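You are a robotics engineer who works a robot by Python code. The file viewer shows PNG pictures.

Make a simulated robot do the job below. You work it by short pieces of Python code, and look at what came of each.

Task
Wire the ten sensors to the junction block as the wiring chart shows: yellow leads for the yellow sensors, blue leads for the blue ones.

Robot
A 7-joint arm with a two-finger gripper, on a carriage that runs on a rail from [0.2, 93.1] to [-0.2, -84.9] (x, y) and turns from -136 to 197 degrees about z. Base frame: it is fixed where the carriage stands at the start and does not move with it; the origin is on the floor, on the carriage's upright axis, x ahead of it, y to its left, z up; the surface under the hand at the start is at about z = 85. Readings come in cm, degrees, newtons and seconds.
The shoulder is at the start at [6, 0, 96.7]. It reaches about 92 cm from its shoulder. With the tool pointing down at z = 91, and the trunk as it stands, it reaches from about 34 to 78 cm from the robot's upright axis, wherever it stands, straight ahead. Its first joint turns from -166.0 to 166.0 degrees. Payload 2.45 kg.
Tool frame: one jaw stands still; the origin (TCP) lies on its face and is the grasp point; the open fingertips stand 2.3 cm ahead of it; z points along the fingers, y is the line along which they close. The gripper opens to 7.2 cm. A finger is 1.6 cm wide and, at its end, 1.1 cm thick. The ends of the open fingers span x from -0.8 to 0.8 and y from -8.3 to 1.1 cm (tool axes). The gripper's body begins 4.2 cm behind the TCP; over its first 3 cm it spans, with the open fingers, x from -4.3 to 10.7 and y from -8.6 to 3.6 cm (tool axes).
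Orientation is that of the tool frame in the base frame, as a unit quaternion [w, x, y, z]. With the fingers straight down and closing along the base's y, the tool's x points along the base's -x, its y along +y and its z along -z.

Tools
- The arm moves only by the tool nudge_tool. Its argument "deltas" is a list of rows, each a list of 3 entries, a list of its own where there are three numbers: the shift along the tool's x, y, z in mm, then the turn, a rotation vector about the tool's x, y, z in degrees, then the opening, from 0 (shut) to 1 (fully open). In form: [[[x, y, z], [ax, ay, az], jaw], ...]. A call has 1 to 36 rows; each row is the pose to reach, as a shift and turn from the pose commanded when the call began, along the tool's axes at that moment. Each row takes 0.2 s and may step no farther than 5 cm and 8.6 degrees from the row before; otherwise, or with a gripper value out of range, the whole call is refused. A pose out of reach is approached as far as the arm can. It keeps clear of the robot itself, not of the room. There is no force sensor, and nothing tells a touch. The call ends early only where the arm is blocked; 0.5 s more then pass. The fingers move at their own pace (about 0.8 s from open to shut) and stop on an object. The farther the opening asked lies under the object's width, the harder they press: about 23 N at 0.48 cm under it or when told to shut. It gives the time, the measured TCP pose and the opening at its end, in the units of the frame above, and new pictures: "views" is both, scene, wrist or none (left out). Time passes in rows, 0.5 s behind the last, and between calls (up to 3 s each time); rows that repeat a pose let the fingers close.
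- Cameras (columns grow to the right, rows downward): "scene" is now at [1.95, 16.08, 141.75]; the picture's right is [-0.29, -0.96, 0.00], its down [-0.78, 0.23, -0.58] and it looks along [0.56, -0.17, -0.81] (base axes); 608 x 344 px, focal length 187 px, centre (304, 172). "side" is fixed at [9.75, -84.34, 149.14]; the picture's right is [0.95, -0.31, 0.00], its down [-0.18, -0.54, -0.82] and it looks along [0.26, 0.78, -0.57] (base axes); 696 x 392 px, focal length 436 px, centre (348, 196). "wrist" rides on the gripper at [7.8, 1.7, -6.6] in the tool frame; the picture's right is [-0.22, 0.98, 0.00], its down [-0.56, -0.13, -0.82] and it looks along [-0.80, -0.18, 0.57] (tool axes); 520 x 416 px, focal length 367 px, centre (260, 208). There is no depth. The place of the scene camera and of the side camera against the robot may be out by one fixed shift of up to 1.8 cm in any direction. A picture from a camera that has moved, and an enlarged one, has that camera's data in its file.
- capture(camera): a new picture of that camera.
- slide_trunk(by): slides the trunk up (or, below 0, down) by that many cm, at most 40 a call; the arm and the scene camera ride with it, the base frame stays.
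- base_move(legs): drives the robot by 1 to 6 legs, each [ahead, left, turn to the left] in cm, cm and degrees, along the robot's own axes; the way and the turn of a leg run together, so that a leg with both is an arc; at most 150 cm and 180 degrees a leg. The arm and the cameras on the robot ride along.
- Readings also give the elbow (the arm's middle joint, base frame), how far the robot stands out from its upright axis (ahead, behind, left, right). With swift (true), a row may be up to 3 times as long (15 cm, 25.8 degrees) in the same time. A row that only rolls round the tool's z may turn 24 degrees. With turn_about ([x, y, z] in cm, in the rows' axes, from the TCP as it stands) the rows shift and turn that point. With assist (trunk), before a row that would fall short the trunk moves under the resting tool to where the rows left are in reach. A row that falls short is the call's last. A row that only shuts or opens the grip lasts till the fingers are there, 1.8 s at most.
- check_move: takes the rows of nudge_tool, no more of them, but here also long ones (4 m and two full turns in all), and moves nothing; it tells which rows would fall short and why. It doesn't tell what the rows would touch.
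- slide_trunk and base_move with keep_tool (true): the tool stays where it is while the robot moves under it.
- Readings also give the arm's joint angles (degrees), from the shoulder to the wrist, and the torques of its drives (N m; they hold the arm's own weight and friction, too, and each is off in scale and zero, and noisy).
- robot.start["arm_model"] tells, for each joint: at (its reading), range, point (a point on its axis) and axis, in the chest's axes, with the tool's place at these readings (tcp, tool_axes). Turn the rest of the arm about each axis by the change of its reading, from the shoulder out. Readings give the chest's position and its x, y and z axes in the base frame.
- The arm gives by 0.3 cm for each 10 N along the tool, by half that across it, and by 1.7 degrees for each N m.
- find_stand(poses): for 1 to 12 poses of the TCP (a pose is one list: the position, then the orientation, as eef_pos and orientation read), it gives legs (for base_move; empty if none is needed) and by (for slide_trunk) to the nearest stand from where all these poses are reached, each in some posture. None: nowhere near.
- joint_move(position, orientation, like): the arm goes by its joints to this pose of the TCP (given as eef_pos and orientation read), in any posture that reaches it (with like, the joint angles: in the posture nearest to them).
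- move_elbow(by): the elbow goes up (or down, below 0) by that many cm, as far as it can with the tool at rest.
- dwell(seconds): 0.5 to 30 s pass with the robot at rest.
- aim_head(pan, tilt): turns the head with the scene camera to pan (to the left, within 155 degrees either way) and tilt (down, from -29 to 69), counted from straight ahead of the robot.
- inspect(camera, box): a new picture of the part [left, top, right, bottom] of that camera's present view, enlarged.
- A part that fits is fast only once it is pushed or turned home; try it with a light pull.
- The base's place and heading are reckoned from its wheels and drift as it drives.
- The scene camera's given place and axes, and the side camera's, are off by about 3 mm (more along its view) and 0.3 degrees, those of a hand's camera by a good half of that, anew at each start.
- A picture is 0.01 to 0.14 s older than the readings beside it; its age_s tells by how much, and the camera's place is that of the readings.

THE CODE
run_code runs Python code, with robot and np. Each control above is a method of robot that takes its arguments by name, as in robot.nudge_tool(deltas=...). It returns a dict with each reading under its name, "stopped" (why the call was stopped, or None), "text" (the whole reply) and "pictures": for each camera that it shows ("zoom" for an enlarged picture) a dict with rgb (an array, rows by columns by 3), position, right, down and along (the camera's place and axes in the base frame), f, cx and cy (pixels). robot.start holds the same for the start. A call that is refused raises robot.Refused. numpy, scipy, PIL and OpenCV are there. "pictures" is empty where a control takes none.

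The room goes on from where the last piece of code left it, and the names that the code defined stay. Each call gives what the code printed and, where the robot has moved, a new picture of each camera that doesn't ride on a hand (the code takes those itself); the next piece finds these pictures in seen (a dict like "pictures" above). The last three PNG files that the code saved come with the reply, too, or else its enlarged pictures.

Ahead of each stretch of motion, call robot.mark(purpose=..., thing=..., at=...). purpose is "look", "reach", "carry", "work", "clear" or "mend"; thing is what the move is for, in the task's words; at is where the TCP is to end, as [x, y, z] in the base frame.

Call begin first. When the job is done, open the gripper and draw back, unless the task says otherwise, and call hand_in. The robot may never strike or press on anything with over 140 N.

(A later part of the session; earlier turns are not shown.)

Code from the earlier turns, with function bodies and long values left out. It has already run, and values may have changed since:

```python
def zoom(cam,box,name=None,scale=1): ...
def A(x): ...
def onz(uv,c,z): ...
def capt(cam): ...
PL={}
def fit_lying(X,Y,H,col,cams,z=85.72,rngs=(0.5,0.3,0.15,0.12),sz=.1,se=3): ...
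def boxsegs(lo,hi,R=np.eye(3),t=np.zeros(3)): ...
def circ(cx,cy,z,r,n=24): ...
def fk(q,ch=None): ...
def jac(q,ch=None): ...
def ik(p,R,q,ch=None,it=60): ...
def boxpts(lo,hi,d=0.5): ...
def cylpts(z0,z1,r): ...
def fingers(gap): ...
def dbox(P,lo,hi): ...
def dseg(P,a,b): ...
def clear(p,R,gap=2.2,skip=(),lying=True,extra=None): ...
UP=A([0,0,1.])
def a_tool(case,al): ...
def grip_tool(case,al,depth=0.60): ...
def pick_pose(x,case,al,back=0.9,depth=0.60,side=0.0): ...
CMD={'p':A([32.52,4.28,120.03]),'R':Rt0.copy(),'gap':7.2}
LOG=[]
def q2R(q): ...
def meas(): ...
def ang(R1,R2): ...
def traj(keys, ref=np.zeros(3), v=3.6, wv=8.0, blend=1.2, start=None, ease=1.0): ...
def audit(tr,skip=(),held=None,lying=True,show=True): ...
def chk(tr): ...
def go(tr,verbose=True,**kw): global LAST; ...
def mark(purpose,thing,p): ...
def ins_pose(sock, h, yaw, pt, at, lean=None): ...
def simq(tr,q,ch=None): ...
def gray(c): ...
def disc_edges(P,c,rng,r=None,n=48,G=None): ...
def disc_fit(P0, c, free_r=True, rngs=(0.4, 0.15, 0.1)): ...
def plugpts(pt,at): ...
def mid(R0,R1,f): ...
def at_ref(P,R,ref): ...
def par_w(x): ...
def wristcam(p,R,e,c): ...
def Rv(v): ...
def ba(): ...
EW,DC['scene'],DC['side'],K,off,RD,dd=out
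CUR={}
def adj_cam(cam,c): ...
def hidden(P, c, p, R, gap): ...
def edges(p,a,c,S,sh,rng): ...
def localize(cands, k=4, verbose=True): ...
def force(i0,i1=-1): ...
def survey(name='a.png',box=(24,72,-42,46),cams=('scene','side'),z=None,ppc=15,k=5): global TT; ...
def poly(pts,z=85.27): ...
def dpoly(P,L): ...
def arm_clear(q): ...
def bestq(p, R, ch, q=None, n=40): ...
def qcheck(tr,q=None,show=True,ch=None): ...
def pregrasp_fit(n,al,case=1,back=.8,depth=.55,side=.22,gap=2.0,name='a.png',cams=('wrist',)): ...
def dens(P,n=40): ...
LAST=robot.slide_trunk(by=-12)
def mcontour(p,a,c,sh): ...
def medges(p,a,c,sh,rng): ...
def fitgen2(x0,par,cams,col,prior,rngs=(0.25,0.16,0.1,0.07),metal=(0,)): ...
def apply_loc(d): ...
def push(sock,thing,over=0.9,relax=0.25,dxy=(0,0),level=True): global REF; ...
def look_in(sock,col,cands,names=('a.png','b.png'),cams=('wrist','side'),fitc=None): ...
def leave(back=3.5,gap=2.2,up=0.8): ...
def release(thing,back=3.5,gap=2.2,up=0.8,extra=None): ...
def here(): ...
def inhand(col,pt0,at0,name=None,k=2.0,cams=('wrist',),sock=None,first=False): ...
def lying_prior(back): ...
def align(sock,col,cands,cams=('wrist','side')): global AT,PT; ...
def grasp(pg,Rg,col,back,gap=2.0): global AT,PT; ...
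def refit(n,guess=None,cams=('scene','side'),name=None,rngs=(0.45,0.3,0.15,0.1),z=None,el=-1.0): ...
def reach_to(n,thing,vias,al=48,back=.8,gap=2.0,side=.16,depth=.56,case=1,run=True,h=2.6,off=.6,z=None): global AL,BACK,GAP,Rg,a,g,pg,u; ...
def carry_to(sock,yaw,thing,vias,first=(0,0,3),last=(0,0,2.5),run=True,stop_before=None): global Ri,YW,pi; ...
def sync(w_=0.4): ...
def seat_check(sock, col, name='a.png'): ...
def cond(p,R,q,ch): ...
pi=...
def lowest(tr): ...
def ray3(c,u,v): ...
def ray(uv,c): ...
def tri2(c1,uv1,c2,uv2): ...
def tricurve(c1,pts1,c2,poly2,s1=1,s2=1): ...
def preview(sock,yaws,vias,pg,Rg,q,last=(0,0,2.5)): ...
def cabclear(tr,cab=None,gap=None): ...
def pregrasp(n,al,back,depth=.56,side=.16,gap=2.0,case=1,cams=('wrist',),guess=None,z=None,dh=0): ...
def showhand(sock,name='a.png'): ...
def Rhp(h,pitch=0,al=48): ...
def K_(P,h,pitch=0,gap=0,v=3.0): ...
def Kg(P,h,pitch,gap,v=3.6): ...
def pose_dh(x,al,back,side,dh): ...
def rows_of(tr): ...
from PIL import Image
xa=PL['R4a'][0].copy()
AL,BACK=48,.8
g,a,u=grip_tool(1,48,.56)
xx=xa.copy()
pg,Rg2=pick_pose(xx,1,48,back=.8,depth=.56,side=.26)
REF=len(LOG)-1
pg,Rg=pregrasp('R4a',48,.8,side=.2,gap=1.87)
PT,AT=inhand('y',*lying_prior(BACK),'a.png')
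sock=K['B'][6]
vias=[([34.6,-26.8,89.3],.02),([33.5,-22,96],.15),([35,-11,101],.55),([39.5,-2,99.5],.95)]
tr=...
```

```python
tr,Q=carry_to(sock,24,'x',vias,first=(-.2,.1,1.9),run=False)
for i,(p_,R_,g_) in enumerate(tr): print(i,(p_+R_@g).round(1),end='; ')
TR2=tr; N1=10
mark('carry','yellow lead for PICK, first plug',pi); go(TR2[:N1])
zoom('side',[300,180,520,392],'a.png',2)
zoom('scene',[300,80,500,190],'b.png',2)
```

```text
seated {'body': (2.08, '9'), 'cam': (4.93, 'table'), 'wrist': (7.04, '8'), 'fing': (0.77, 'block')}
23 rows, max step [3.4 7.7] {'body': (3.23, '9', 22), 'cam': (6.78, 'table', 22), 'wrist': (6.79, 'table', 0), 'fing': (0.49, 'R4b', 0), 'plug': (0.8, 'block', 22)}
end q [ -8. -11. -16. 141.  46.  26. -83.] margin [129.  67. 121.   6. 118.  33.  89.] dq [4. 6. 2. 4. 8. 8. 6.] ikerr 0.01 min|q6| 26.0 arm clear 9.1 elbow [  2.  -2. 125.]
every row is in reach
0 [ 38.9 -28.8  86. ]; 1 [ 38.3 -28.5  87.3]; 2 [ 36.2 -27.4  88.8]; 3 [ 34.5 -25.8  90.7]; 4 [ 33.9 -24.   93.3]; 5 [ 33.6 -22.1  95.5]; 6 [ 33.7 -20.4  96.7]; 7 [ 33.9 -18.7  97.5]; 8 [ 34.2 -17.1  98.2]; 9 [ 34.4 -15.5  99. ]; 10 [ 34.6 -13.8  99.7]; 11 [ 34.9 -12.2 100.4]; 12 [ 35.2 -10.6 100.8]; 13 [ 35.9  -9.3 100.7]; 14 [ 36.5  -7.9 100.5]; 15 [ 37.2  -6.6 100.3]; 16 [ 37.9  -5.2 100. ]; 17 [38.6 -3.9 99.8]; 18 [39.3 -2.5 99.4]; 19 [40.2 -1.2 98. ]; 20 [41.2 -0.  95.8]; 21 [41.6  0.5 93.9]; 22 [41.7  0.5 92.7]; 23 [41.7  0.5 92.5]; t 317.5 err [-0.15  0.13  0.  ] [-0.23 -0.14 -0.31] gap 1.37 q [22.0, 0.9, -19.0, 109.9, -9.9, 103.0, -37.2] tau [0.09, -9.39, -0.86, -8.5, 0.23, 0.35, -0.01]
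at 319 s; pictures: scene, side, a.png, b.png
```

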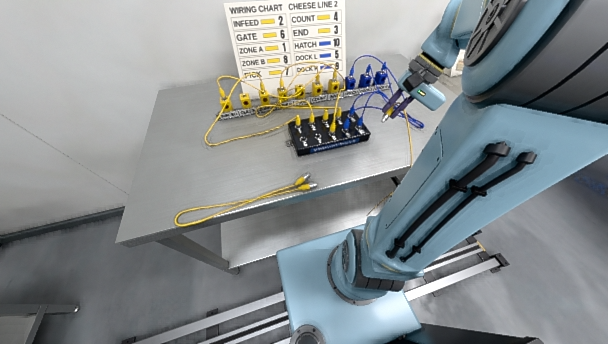

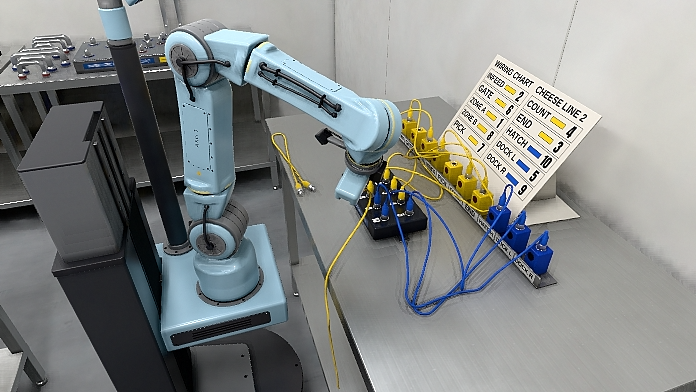

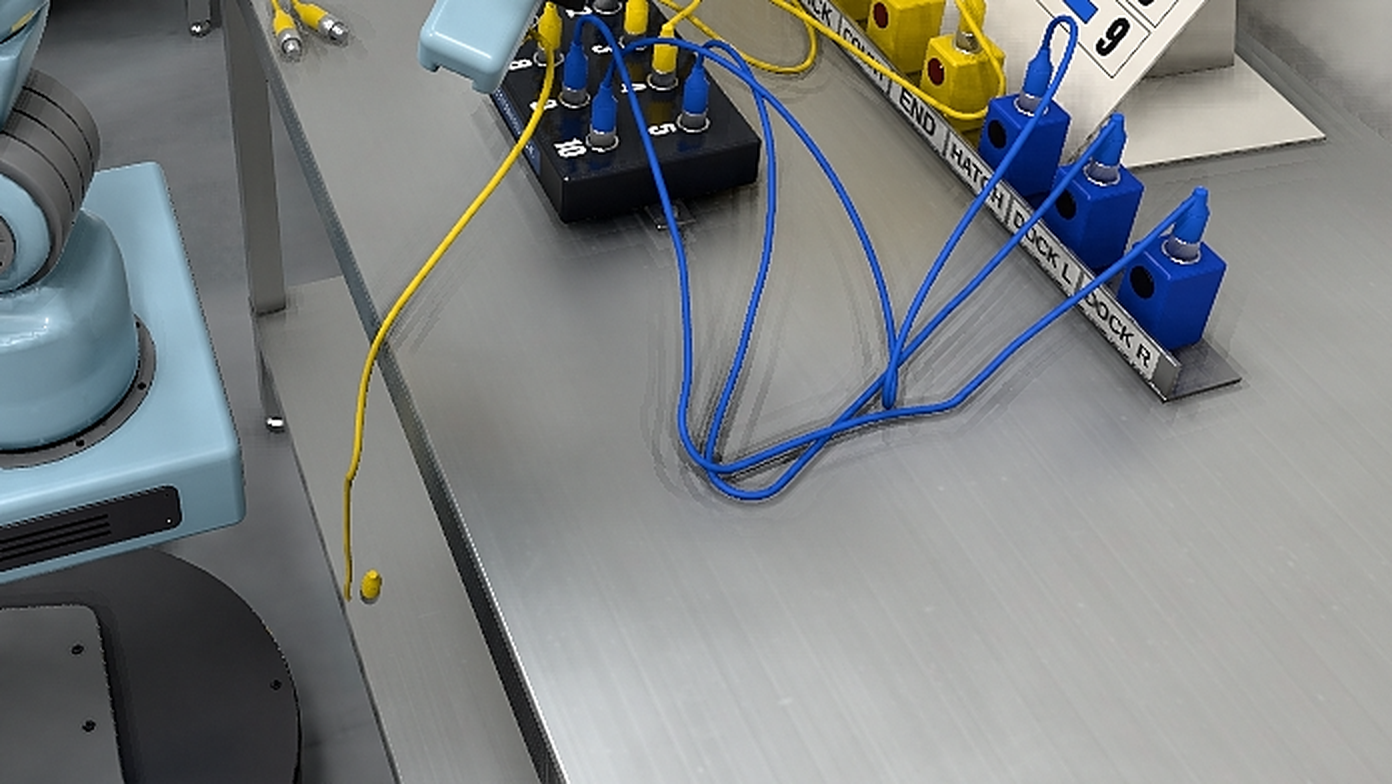

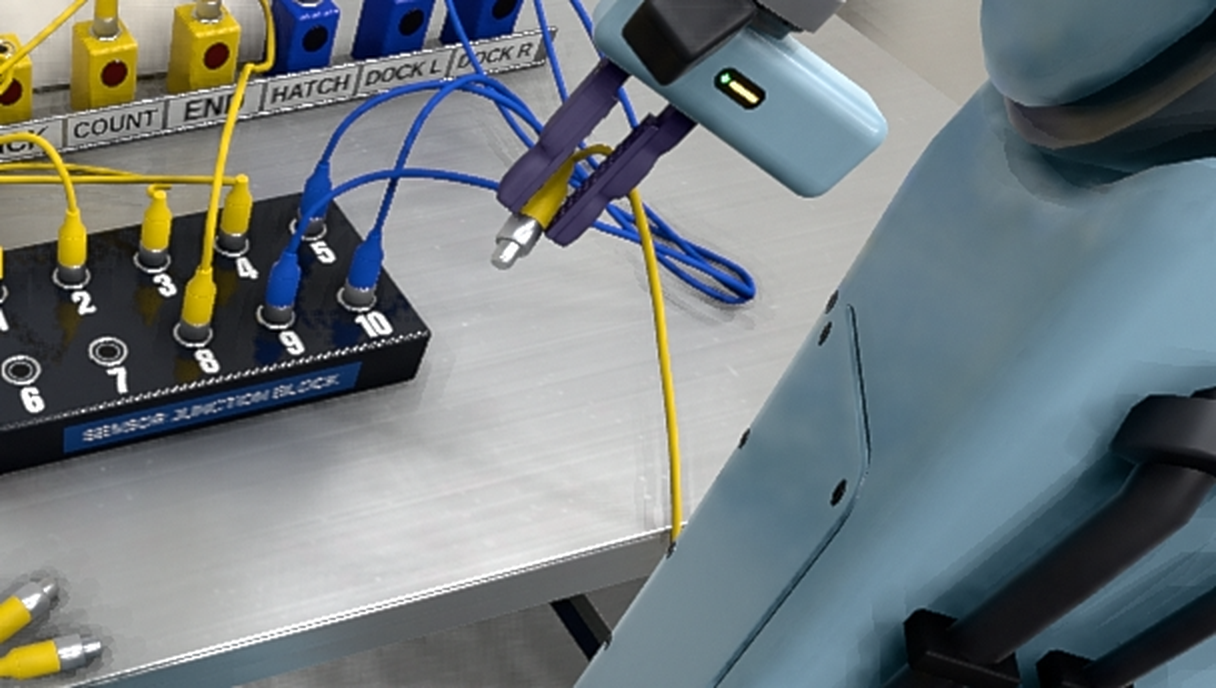

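```python
zoom('side',[300,300,400,392],'a.png',2)
zoom('scene',[340,130,460,250],'b.png',2)
cw=capt('wrist'); Image.fromarray(cw['rgb']).resize((1040,832),Image.LANCZOS).save('c.png')
```

```text
at 323 s; pictures: a.png, b.png, c.png
```

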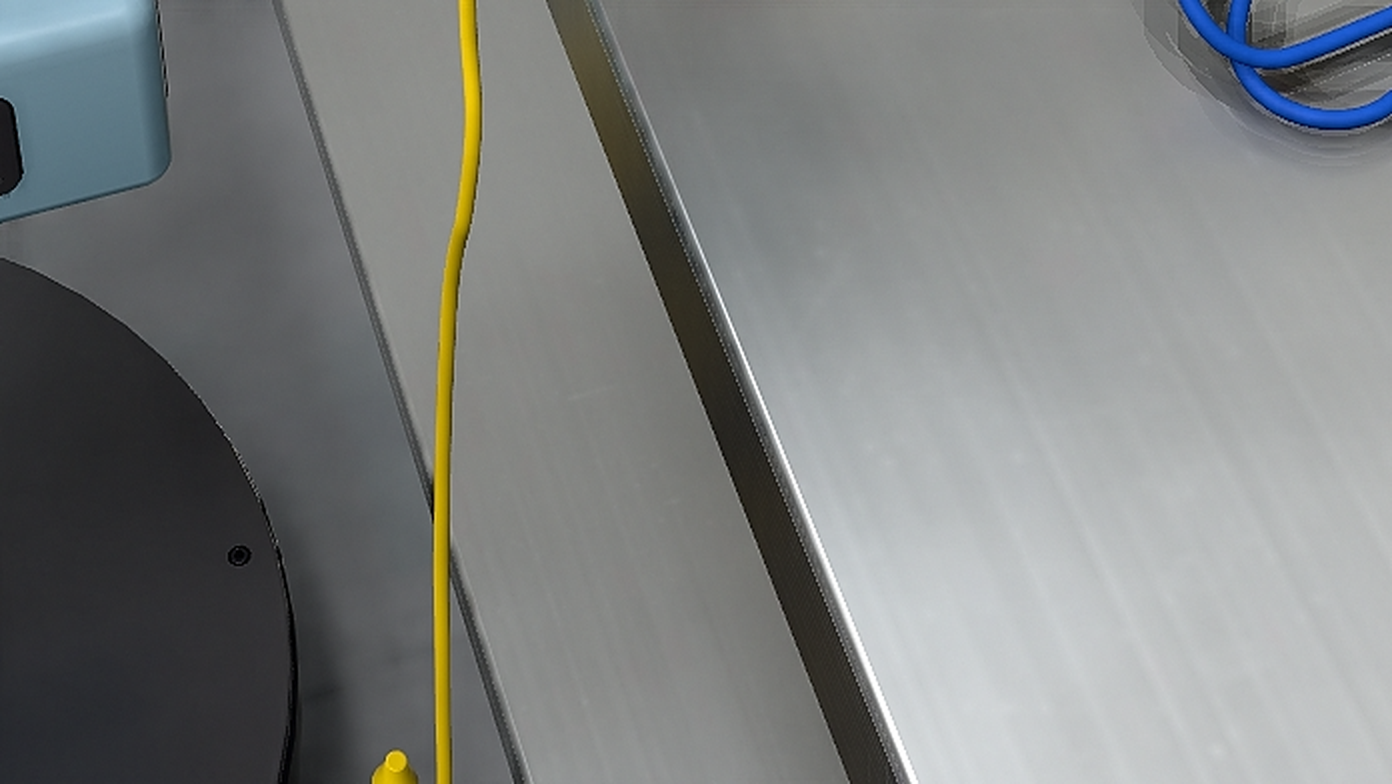

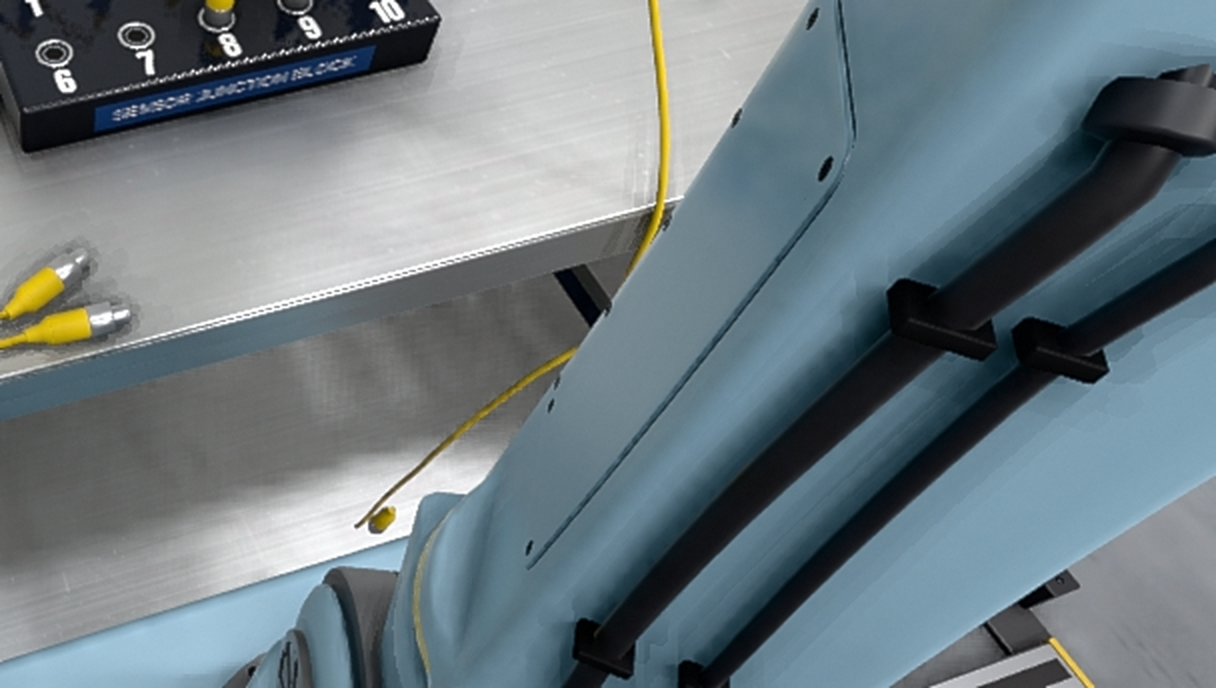

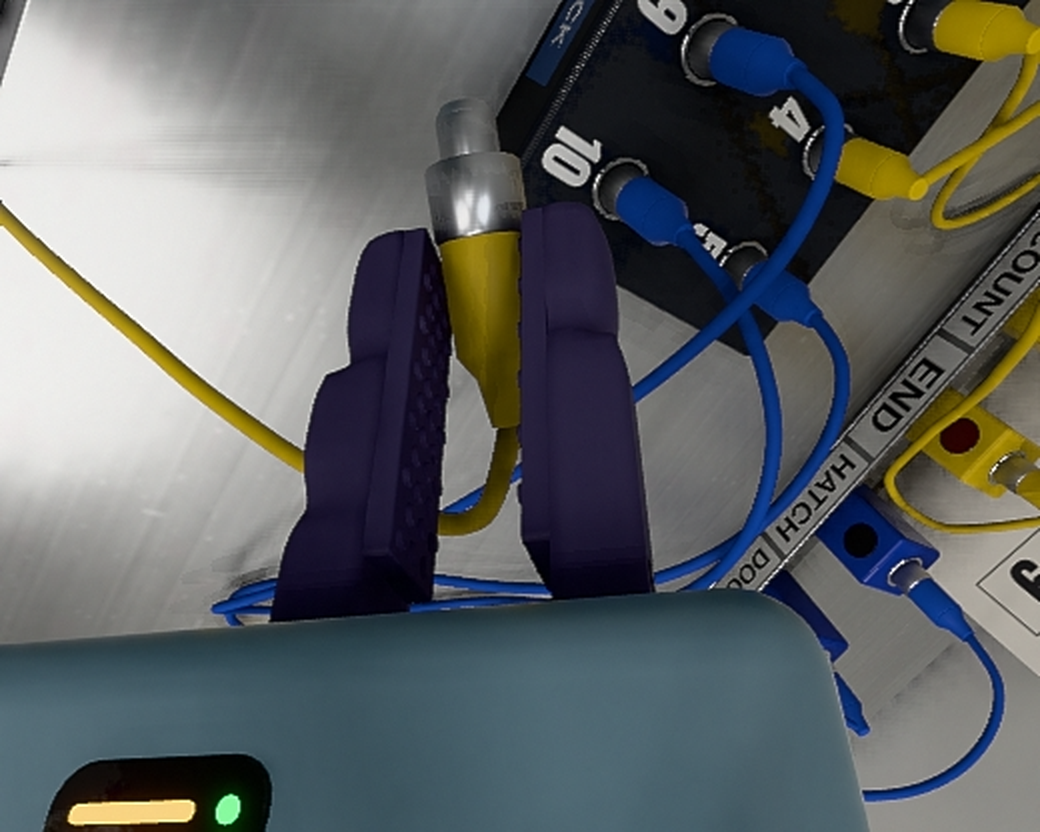

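```python
def ycent(c,box):
    z=robot.inspect(camera=c,box=box)['pictures']['zoom']; return z
import cv2
c1=ycent('side',[305,335,365,392]); c2=ycent('scene',[350,180,410,220])
Image.fromarray(c1['rgb']).save('a.png'); Image.fromarray(c2['rgb']).save('b.png')
print(c1['rgb'].shape,c2['rgb'].shape, c1.get('age_s'),c2.get('age_s'))
```

```text
(392, 696, 3) (344, 608, 3) 0.126 0.107
at 327 s; pictures: a.png, b.png
```

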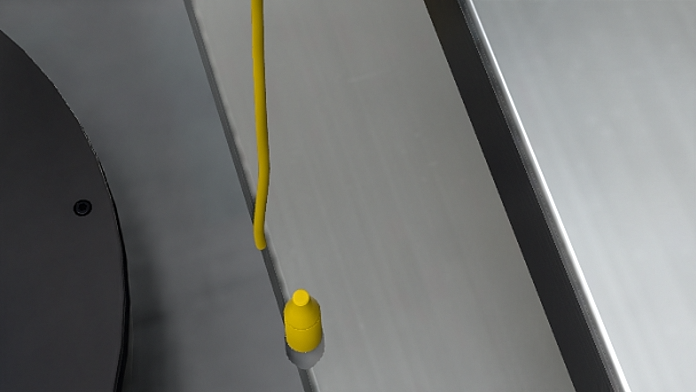

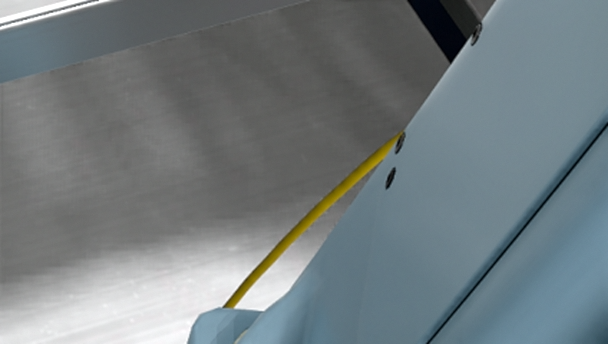

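```python
print(LAST['text'][:2500])
pi_,Ri_=ins_pose(sock,1.85,0,PT,AT)
from scipy.spatial.transform import Rotation as Rot
qq=Rot.from_matrix(Ri_).as_quat()[[3,0,1,2]]
print(robot.find_stand(poses=[[47,-54,154,*qq.tolist()]])['text'])
```

```text
clock: 317.5
eef_pos: [34.28, -15.46, 101.02]
orientation: [-0.052, 0.341, 0.912, 0.224]
finger_gap: 1.37
joint angles: [22.0, 0.9, -19.0, 109.9, -9.9, 103.0, -37.2]
joint torques: [0.09, -9.39, -0.86, -8.5, 0.23, 0.35, -0.01]
elbow: [9.33, -2.99, 125.14]
joints allow a turn about the tool's z of: [210.0, -130.0]
trunk travel left (down, up): [-33.0, 26.0]
robot x, y, heading: [-0.19, -0.13, 0.0]
stands out: [39.1, 22.8, 114.1, 106.0]
chest position: [0.03, -0.05, 84.66]
chest axes: [[1.0, 0.0, -0.0001], [0.0, 1.0, 0.0], [0.0001, 0.0, 1.0]]
head pan, tilt: [-16.7, 54.6]
legs: [[-0.13, -52.74, 0.0]]
by: 20.0
at 330 s; pictures: scene, side
```

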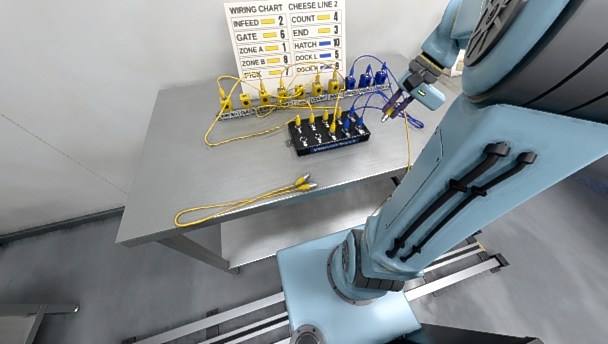

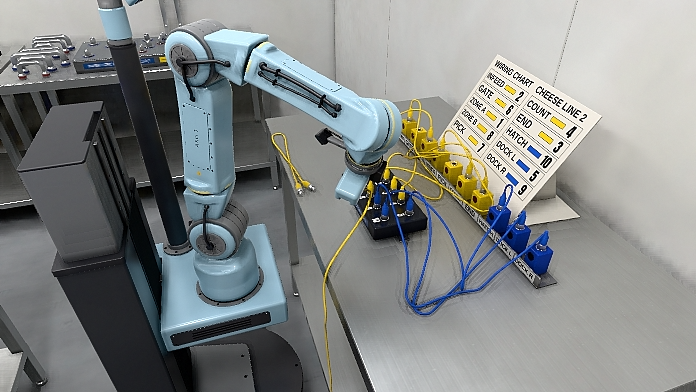

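```python
c1a=adj_cam('side',c1); d_=ray(A([301,295.]),c1a); o_=c1a['position']
for xx_ in (22,23,24,25): t_=(xx_-o_[0])/d_[0]; print((o_+t_*d_).round(1))
cs=capt('side'); print('edge point',onz(A([326,277.]),cs,85.2).round(1))
chU=A(LAST['chest position'])+A([0,0,25]); q0=A(LAST['joint angles'])
def Rins(yaw,up=0):
    _,R=ins_pose(sock,1.85,yaw,PT,AT); ax=A([np.sin(np.radians(yaw)),-np.cos(np.radians(yaw)),0]); return Rot.from_rotvec(np.radians(up)*ax).as_matrix()@R
print(Rins(-40,30)[:,2])
for P in ([44,-52,152],[42,-48,154],[46,-50,150]):
  for yaw,up in ((-45,0),(-45,25),(-45,45),(-20,25),(-20,45),(0,45)):
    R=Rins(yaw,up); t_=traj([(at_ref(P,R,g),R,0)],ref=g,start=(CMD['p']+UP*25,CMD['R'],0)); Q=simq(t_,q0,chU); print(P,yaw,up,Q[-1].round(0))
```

```text
[ 22.  -33.9  67.7]
[ 23.  -29.9  61.3]
[ 24.  -25.9  54.9]
[ 25.  -22.   48.5]
edge point [ 25.  -23.3  85.2]
[ 0.725 -0.608 -0.324]
[44, -52, 152] -45 0 [ 63.  35.  48.  19. -67. 105. -32.   4.]
[44, -52, 152] -45 25 [ 40.  19. -27.  56.  20.  51. -38.   0.]
[44, -52, 152] -45 45 [ 45.  12. -16.  77.  70.  18. -75.   0.]
[44, -52, 152] -20 25 [ 53.  26. -27.  45.  41.  80. -75.   0.]
[44, -52, 152] -20 45 [ 48.  20. -28.  68.  74.  64. -98.   0.]
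[44, -52, 152] 0 45 [  58.   31.  -27.   50.   68.   96. -105.    0.]
[42, -48, 154] -45 0 [ 55.  36.  26.   6. -58. 119. -43.   2.]
[42, -48, 154] -45 25 [ 36.  12. -27.  62.  14.  51. -35.   0.]
[42, -48, 154] -45 45 [ 36.   6. -23.  82.  62.  18. -68.   0.]
[42, -48, 154] -20 25 [ 48.  19. -29.  53.  39.  80. -75.   0.]
[42, -48, 154] -20 45 [ 43.  13. -32.  74.  71.  63. -97.   0.]
[42, -48, 154] 0 45 [  54.   23.  -31.   59.   67.   97. -107.    0.]
[46, -50, 150] -45 0 [ 56.  34.  22.  19. -46. 103. -33.   2.]
[46, -50, 150] -45 25 [ 36.  16. -26.  63.  17.  44. -33.   0.]
[46, -50, 150] -45 45 [ 48.  11.  -7.  82.  82.  11. -85.   0.]
[46, -50, 150] -20 25 [ 48.  22. -25.  55.  41.  72. -75.   0.]
[46, -50, 150] -20 45 [  45.   18.  -26.   74.   77.   59. -101.    0.]
[46, -50, 150] 0 45 [  54.   27.  -26.   60.   69.   91. -109.    0.]
at 333 s; pictures: none, as the robot has not moved
```

```python
Rt=Rins(-25,28); Ptop=A([50,-51,146.])
st=(CMD['p']+UP*25,CMD['R'],0); R0=CMD['R']
ks=[(at_ref([38,-38,129],mid(R0,Rt,.5),g),mid(R0,Rt,.5),0,3.0),(at_ref([46,-50,137],mid(R0,Rt,.92),g),mid(R0,Rt,.92),0,2.6),(at_ref(Ptop,Rt,g),Rt,0,1.5)]
t_=traj(ks,ref=g,start=st); Q=qcheck(t_,q=q0,ch=chU); print(len(t_))
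assert Q[:,7].max()<.2
mark('mend','yellow lead for PICK, hanging end',t_[-1][0])
ch0=A(LAST['chest position']); r=robot.slide_trunk(by=25); LAST=r; print(r['stopped'],r['chest position'],r['eef_pos'])
CMD['p']=CMD['p']+(A(r['chest position'])-ch0)
t_=traj(ks,ref=g); r=chk(t_); assert 'every row' in r['text']
go(t_)
zoom('side',[260,200,600,392],'a.png',2)
```

```text
end q [ 42.  23. -25.  63.  49.  55. -73.] margin [120.  85. 119.  38. 111.  61.  89.] dq [2. 2. 1. 3. 7. 4. 4.] ikerr 0.0 min|q6| 52.0 arm clear 32.2 elbow [ 19. -14. 146.]
24
None [0.03, 0.04, 109.49] [34.33, -15.45, 125.85]
every row is in reach
t 342.3 err [-0.01  0.17  0.11] [ 0.25 -0.11 -0.17] gap 1.31 q [42.8, 22.7, -24.0, 62.7, 47.9, 54.7, -71.8] tau [-0.33, -19.78, -2.04, -9.01, 0.62, -0.65, -0.2]
at 343 s; pictures: scene, side, a.png
```

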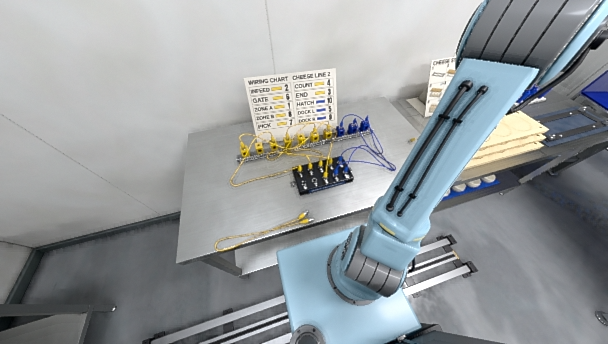

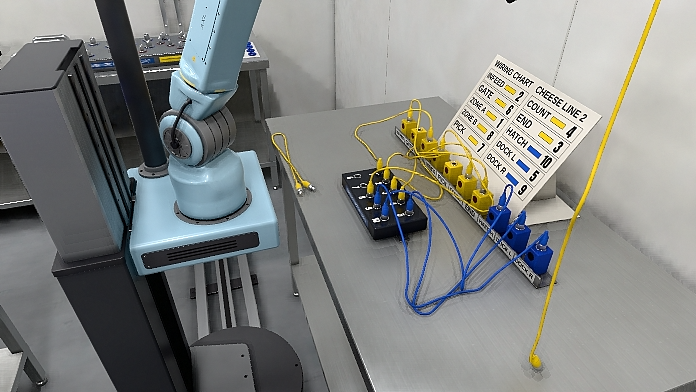

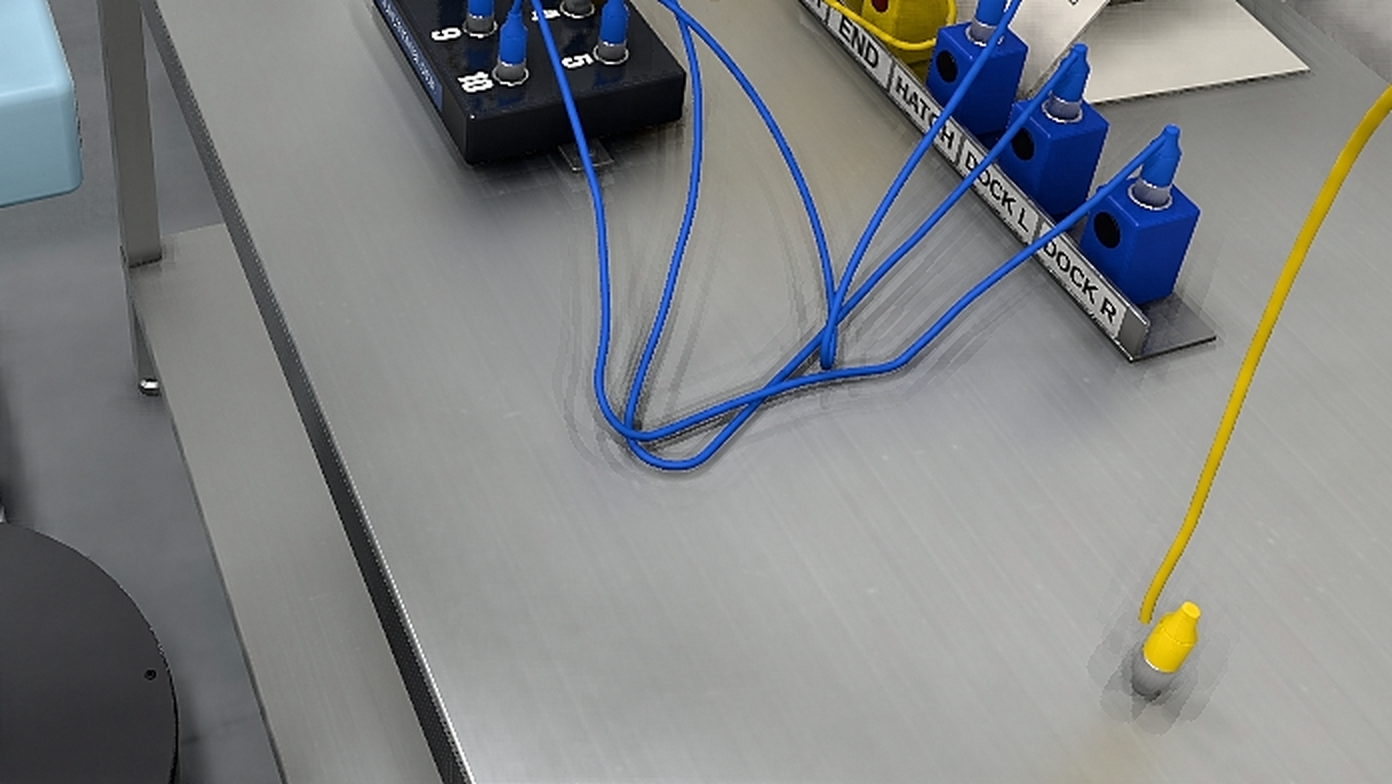

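```python
here(); print(CUR['p']-CMD['p']); sync()
cw=capt('wrist'); Image.fromarray(cw['rgb']).resize((1040,832),Image.LANCZOS).save('a.png')
zoom('side',[490,320,590,392],'b.png',1)
cs=capt('side'); print(onz(A([535.,370.]),cs,85.0))
```

```text
[0.053 0.111 0.111]
[ 51.479 -53.671  85.   ]
at 344 s; pictures: a.png, b.png
```

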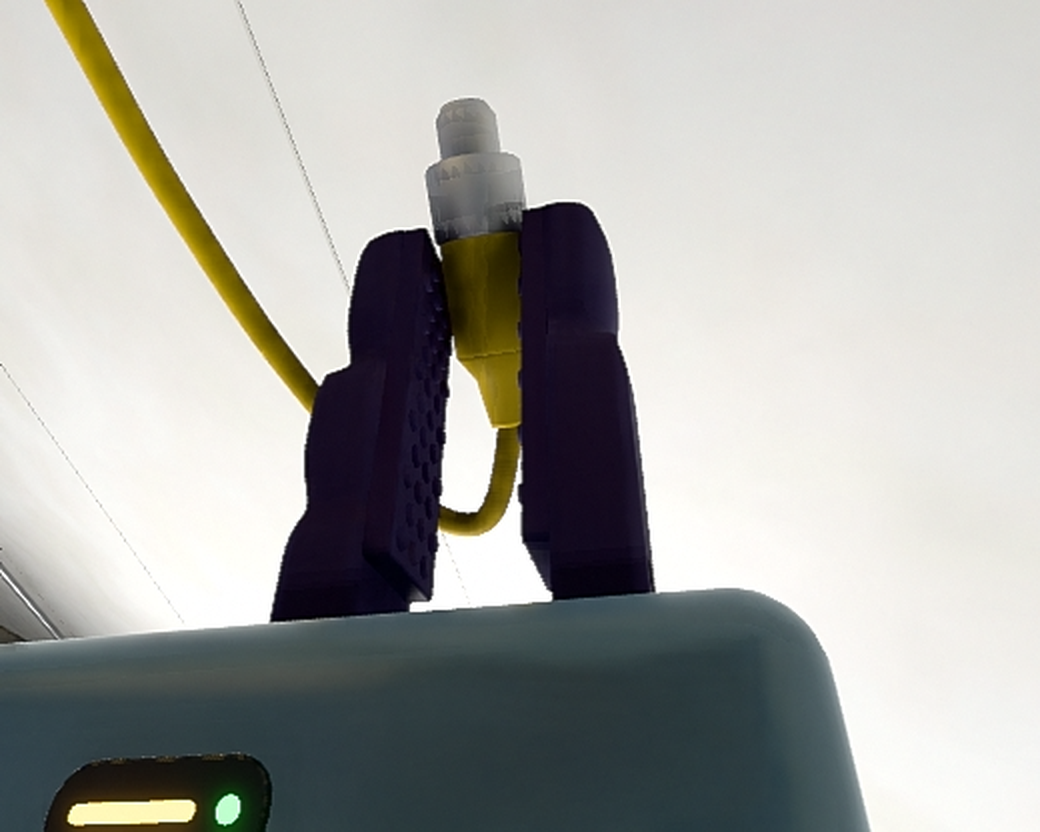

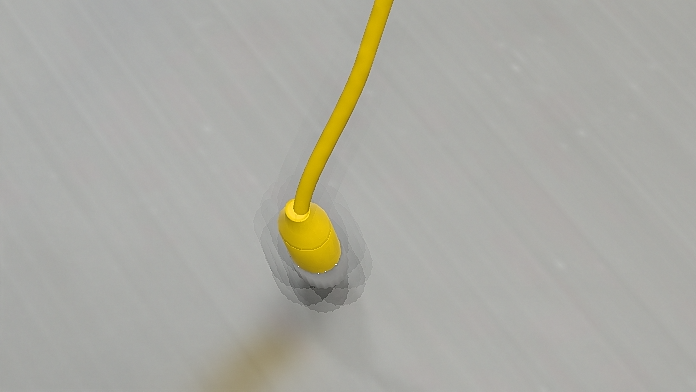

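```python
Rm_=Rins(12,6); R0=CMD['R']
ks=[(at_ref(P,mid(R0,Rm_,f),g),mid(R0,Rm_,f),0,v) for P,f,v in [([48.5,-38,139],.3,2.2),([46,-25,129],.65,2.6),([43.5,-14,118],1,2.6)]]
t_=traj(ks,ref=g); Q=qcheck(t_); r=chk(t_); audit(t_)
qe=Q[-1,:7]
for dz in (5,10,15,20,25):
    qe,e_=ik(t_[-1][0],t_[-1][1],qe,A(LAST['chest position'])-UP*dz)
print(qe.round(),e_)
assert 'every row' in r['text'] and e_<.1
mark('mend','yellow lead for PICK, hanging end',t_[-1][0]); go(t_)
zoom('side',[300,150,620,392],'a.png',2)
```

```text
end q [  26.   -3.   -9.  135.   61.   40. -114.] margin [121.  80. 123.  12. 103. 109.  58.] dq [1. 2. 1. 5. 2. 1. 3.] ikerr 0.0 min|q6| 40.0 arm clear 32.1 elbow [  7.  -1. 150.]
every row is in reach
22 rows, max step [2.5 2.4] {'body': (27.78, '10', 21), 'cam': (25.33, '10', 21), 'wrist': (30.18, '10', 21), 'fing': (23.9, '10', 21)}
[ 29. -11.  -5.  97.  15.  74. -74.] 0.0030453219849019752
t 349.0 err [ 0.1  -0.15  0.11] [ 0.25  0.01 -0.22] gap 1.31 q [26.0, -3.3, -9.3, 135.1, 60.9, 39.8, -113.3] tau [-0.68, -8.56, -0.29, -7.77, 0.38, -0.02, -0.09]
at 349 s; pictures: scene, side, a.png
```

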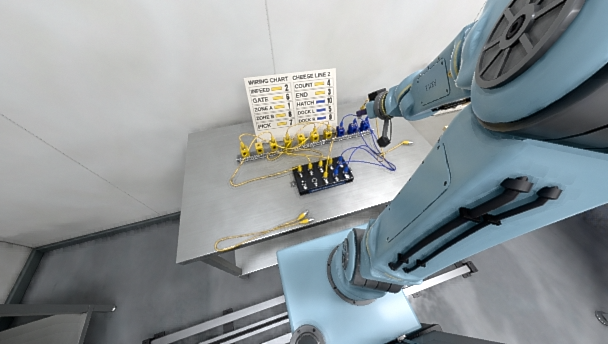

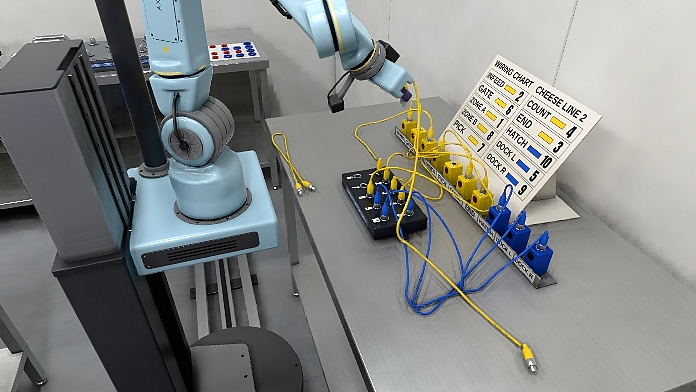

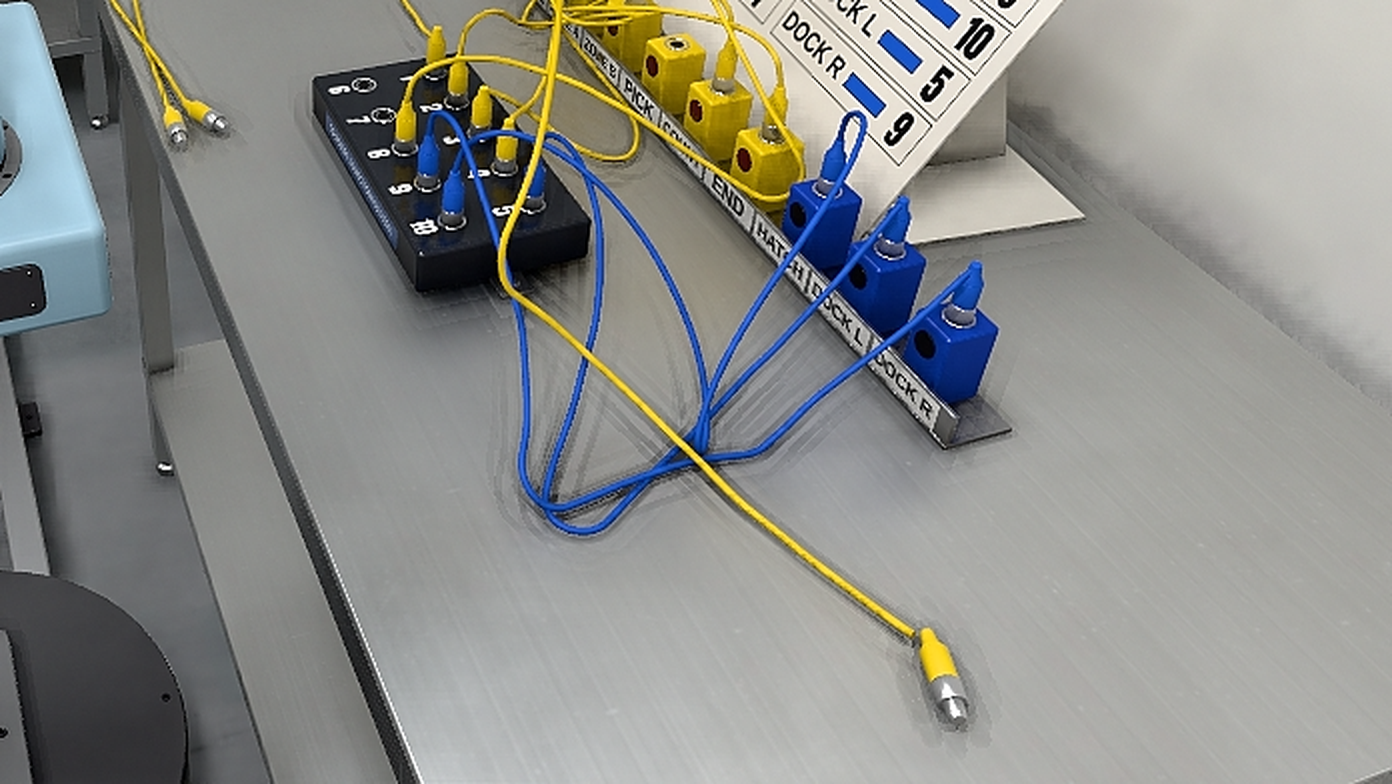

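```python
mark('mend','yellow lead for PICK, trunk back to working height',CMD['p'])
r=robot.slide_trunk(by=-24.85,keep_tool=True); LAST=r; print(r['stopped'],r['chest position'],r['eef_pos'],r['joint angles'],r['finger_gap'])
here(); print(CUR['p']-CMD['p'], ang(CUR['R'],CMD['R']))
CMD['p']=CUR['p'].copy()
PT,AT=inhand('y',PT,AT,'a.png')
tr,Q=carry_to(sock,24,'x',[([42,-6,108],.6),([41.3,-.5,100.5],.95)],first=None,run=False)
```

```text
None [0.02, 0.0, 84.84] [41.87, -13.81, 119.09] [27.9, -10.9, -6.1, 97.0, 14.7, 73.6, -73.1] 1.31
[ 0.162 -0.108  0.065] 0.17767786687659282
in hand [ 0.108 -0.656  2.429] axial,depth,lat [-0.006  0.009 -0.041] tilt [-0.664 -0.071] [18, 37] 0.53 
seated {'body': (2.03, '9'), 'cam': (4.74, 'table'), 'wrist': (7.04, '8'), 'fing': (0.78, 'block')}
11 rows, max step [3.5 2.3] {'body': (3.2, '9', 10), 'cam': (6.59, 'table', 10), 'wrist': (8.37, '8', 10), 'fing': (1.45, '8', 10), 'plug': (0.8, 'block', 10)}
end q [ 14. -11.   2. 141.  54.  30. -94.] margin [136.  67. 141.   6. 110.  91.  78.] dq [2. 2. 2. 6. 7. 6. 5.] ikerr 0.01 min|q6| 30.0 arm clear 17.0 elbow [  2.   1. 125.]
every row is in reach
at 354 s; pictures: scene, side, a.png
```

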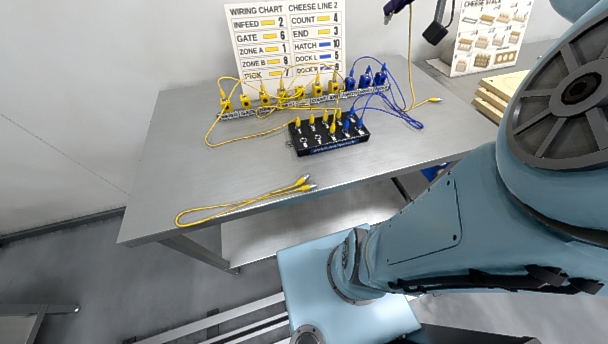

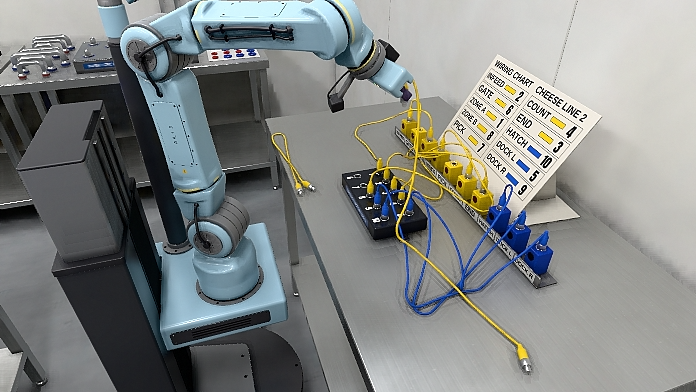

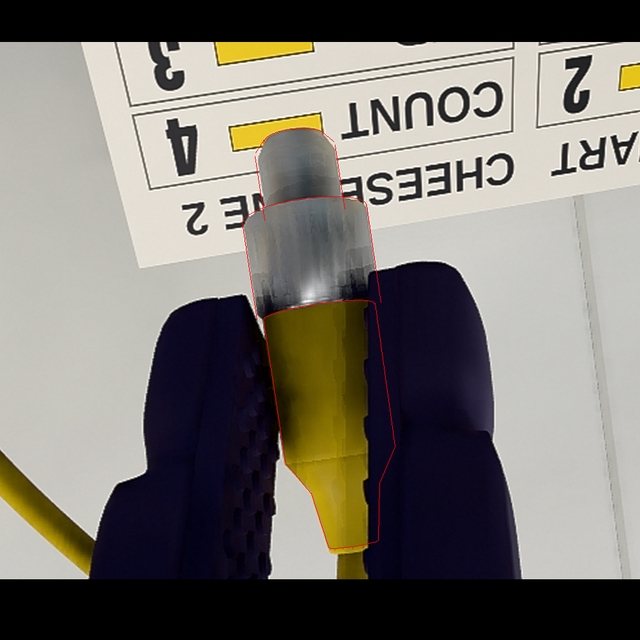

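```python
tr,Q=carry_to(sock,24,'yellow lead for PICK, first plug',[([42,-6,108],.6),([41.3,-.5,100.5],.95)],first=None,run=True)
O=align(sock,'y',[('B',6),('B',5)])
zoom('side',[280,130,600,392],'b.png',2)
```

```text
seated {'body': (2.03, '9'), 'cam': (4.74, 'table'), 'wrist': (7.04, '8'), 'fing': (0.78, 'block')}
11 rows, max step [3.5 2.3] {'body': (3.2, '9', 10), 'cam': (6.59, 'table', 10), 'wrist': (8.37, '8', 10), 'fing': (1.45, '8', 10), 'plug': (0.8, 'block', 10)}
end q [ 14. -11.   2. 141.  54.  30. -94.] margin [136.  67. 141.   6. 110.  91.  78.] dq [2. 2. 2. 6. 7. 6. 5.] ikerr 0.01 min|q6| 30.0 arm clear 17.0 elbow [  2.   1. 125.]
every row is in reach
t 356.3 err [-0.13  0.09  0.04] [ 0.12  0.21 -0.24] gap 1.31 q [12.8, -10.7, 1.8, 141.7, 54.3, 29.9, -94.0] tau [-0.22, -4.88, -1.04, -7.79, 0.31, -0.19, -0.13]
   B 6 [0.124 0.142] 0.544 48
   B 5 [0.114 0.21 ] 0.54 48
  shift [ 0.07  -0.095 -0.075  0.011  0.005 -0.017] n 2 chi2 1.8
reading-cmd [-0.04   0.109  0.03 ] true-cmd [ 0.031  0.011 -0.046]
in hand [ 0.102 -0.645  2.43 ] axial,depth,lat [-0.003  0.005 -0.03 ] tilt [0.133 0.02 ] [13, 0, 36] 0.42 ('tip-socket', array([0.024, 0.027, 0.884]), 'lean', array([-0.06 ,  0.202]))
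at 356 s; pictures: scene, side, a.png, b.png
```

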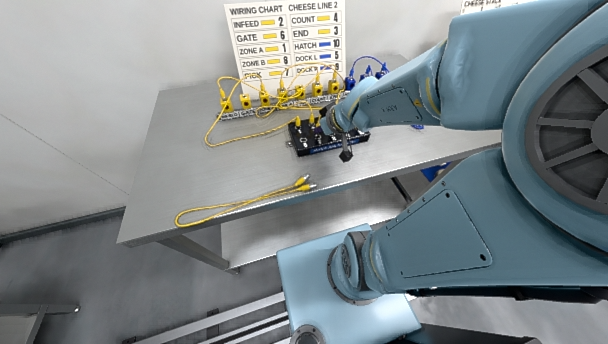

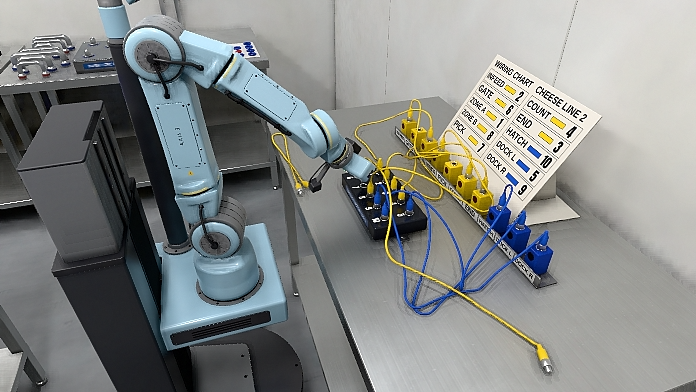

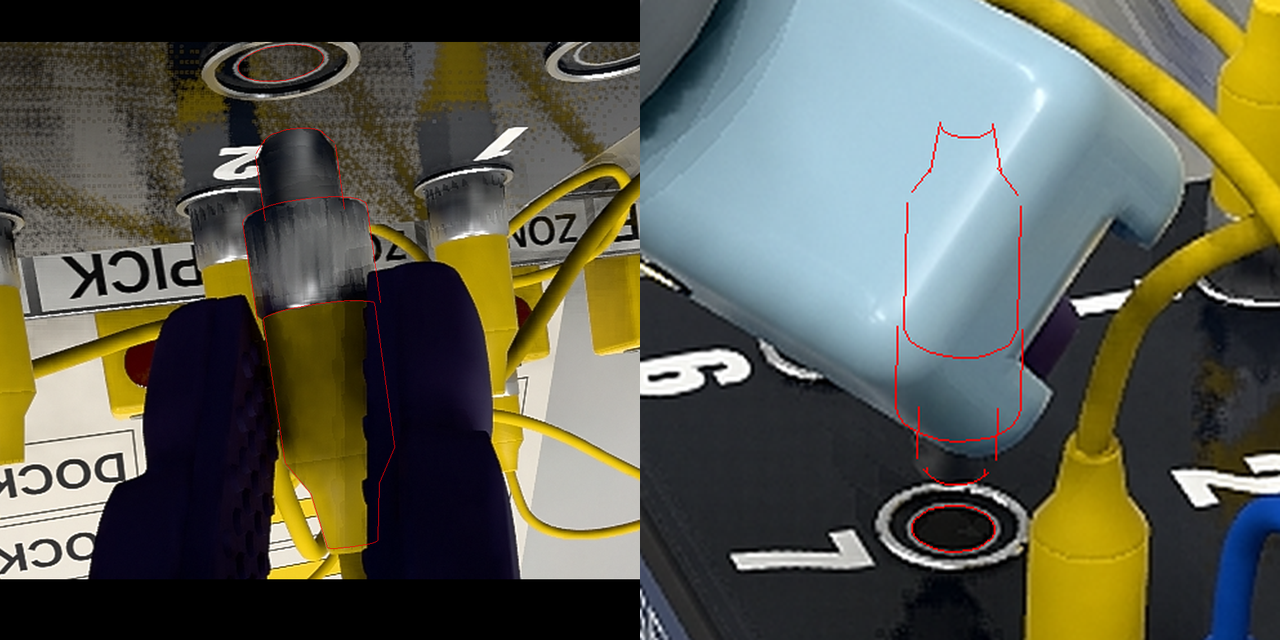

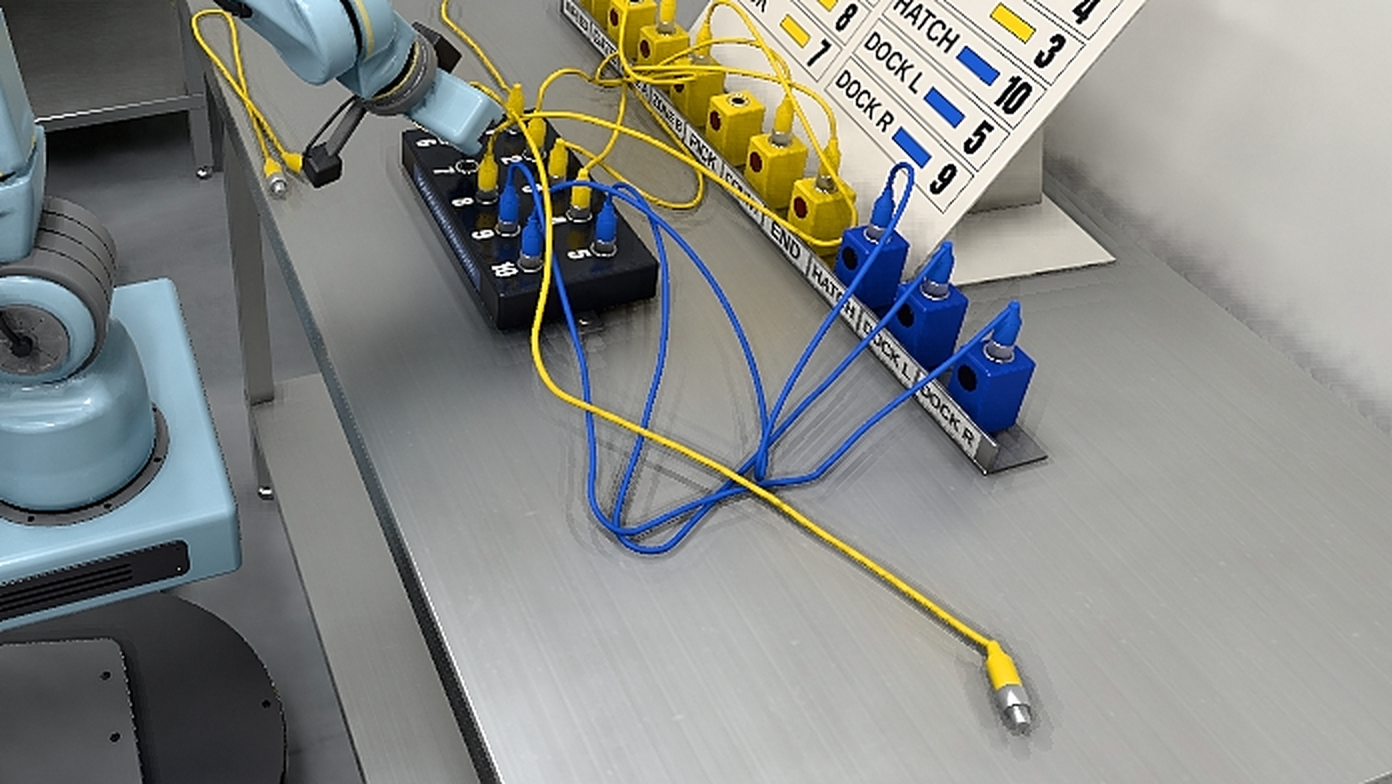

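```python
push(sock,'yellow lead into socket 7',level=False,dxy=(.04,.0))
seat_check(sock,'y')
```

```text
seated clearance {'body': (1.89, '9'), 'cam': (4.78, 'table'), 'wrist': (7.0, '8'), 'fing': (0.83, 'block')}
t 358.6 err [-0.09  0.07  0.18] [ 0.12 -0.27 -0.29] gap 1.31 q [10.8, -8.6, 0.1, 144.0, 64.4, 27.3, -103.6] tau [0.32, -3.38, -0.64, -5.57, -0.17, -0.34, -0.02]
force [2.001 0.617 4.531]
collar above socket (side) 0.0 [0] 0.0 | hand: 0.01
at 359 s; pictures: scene, side, a.png
```

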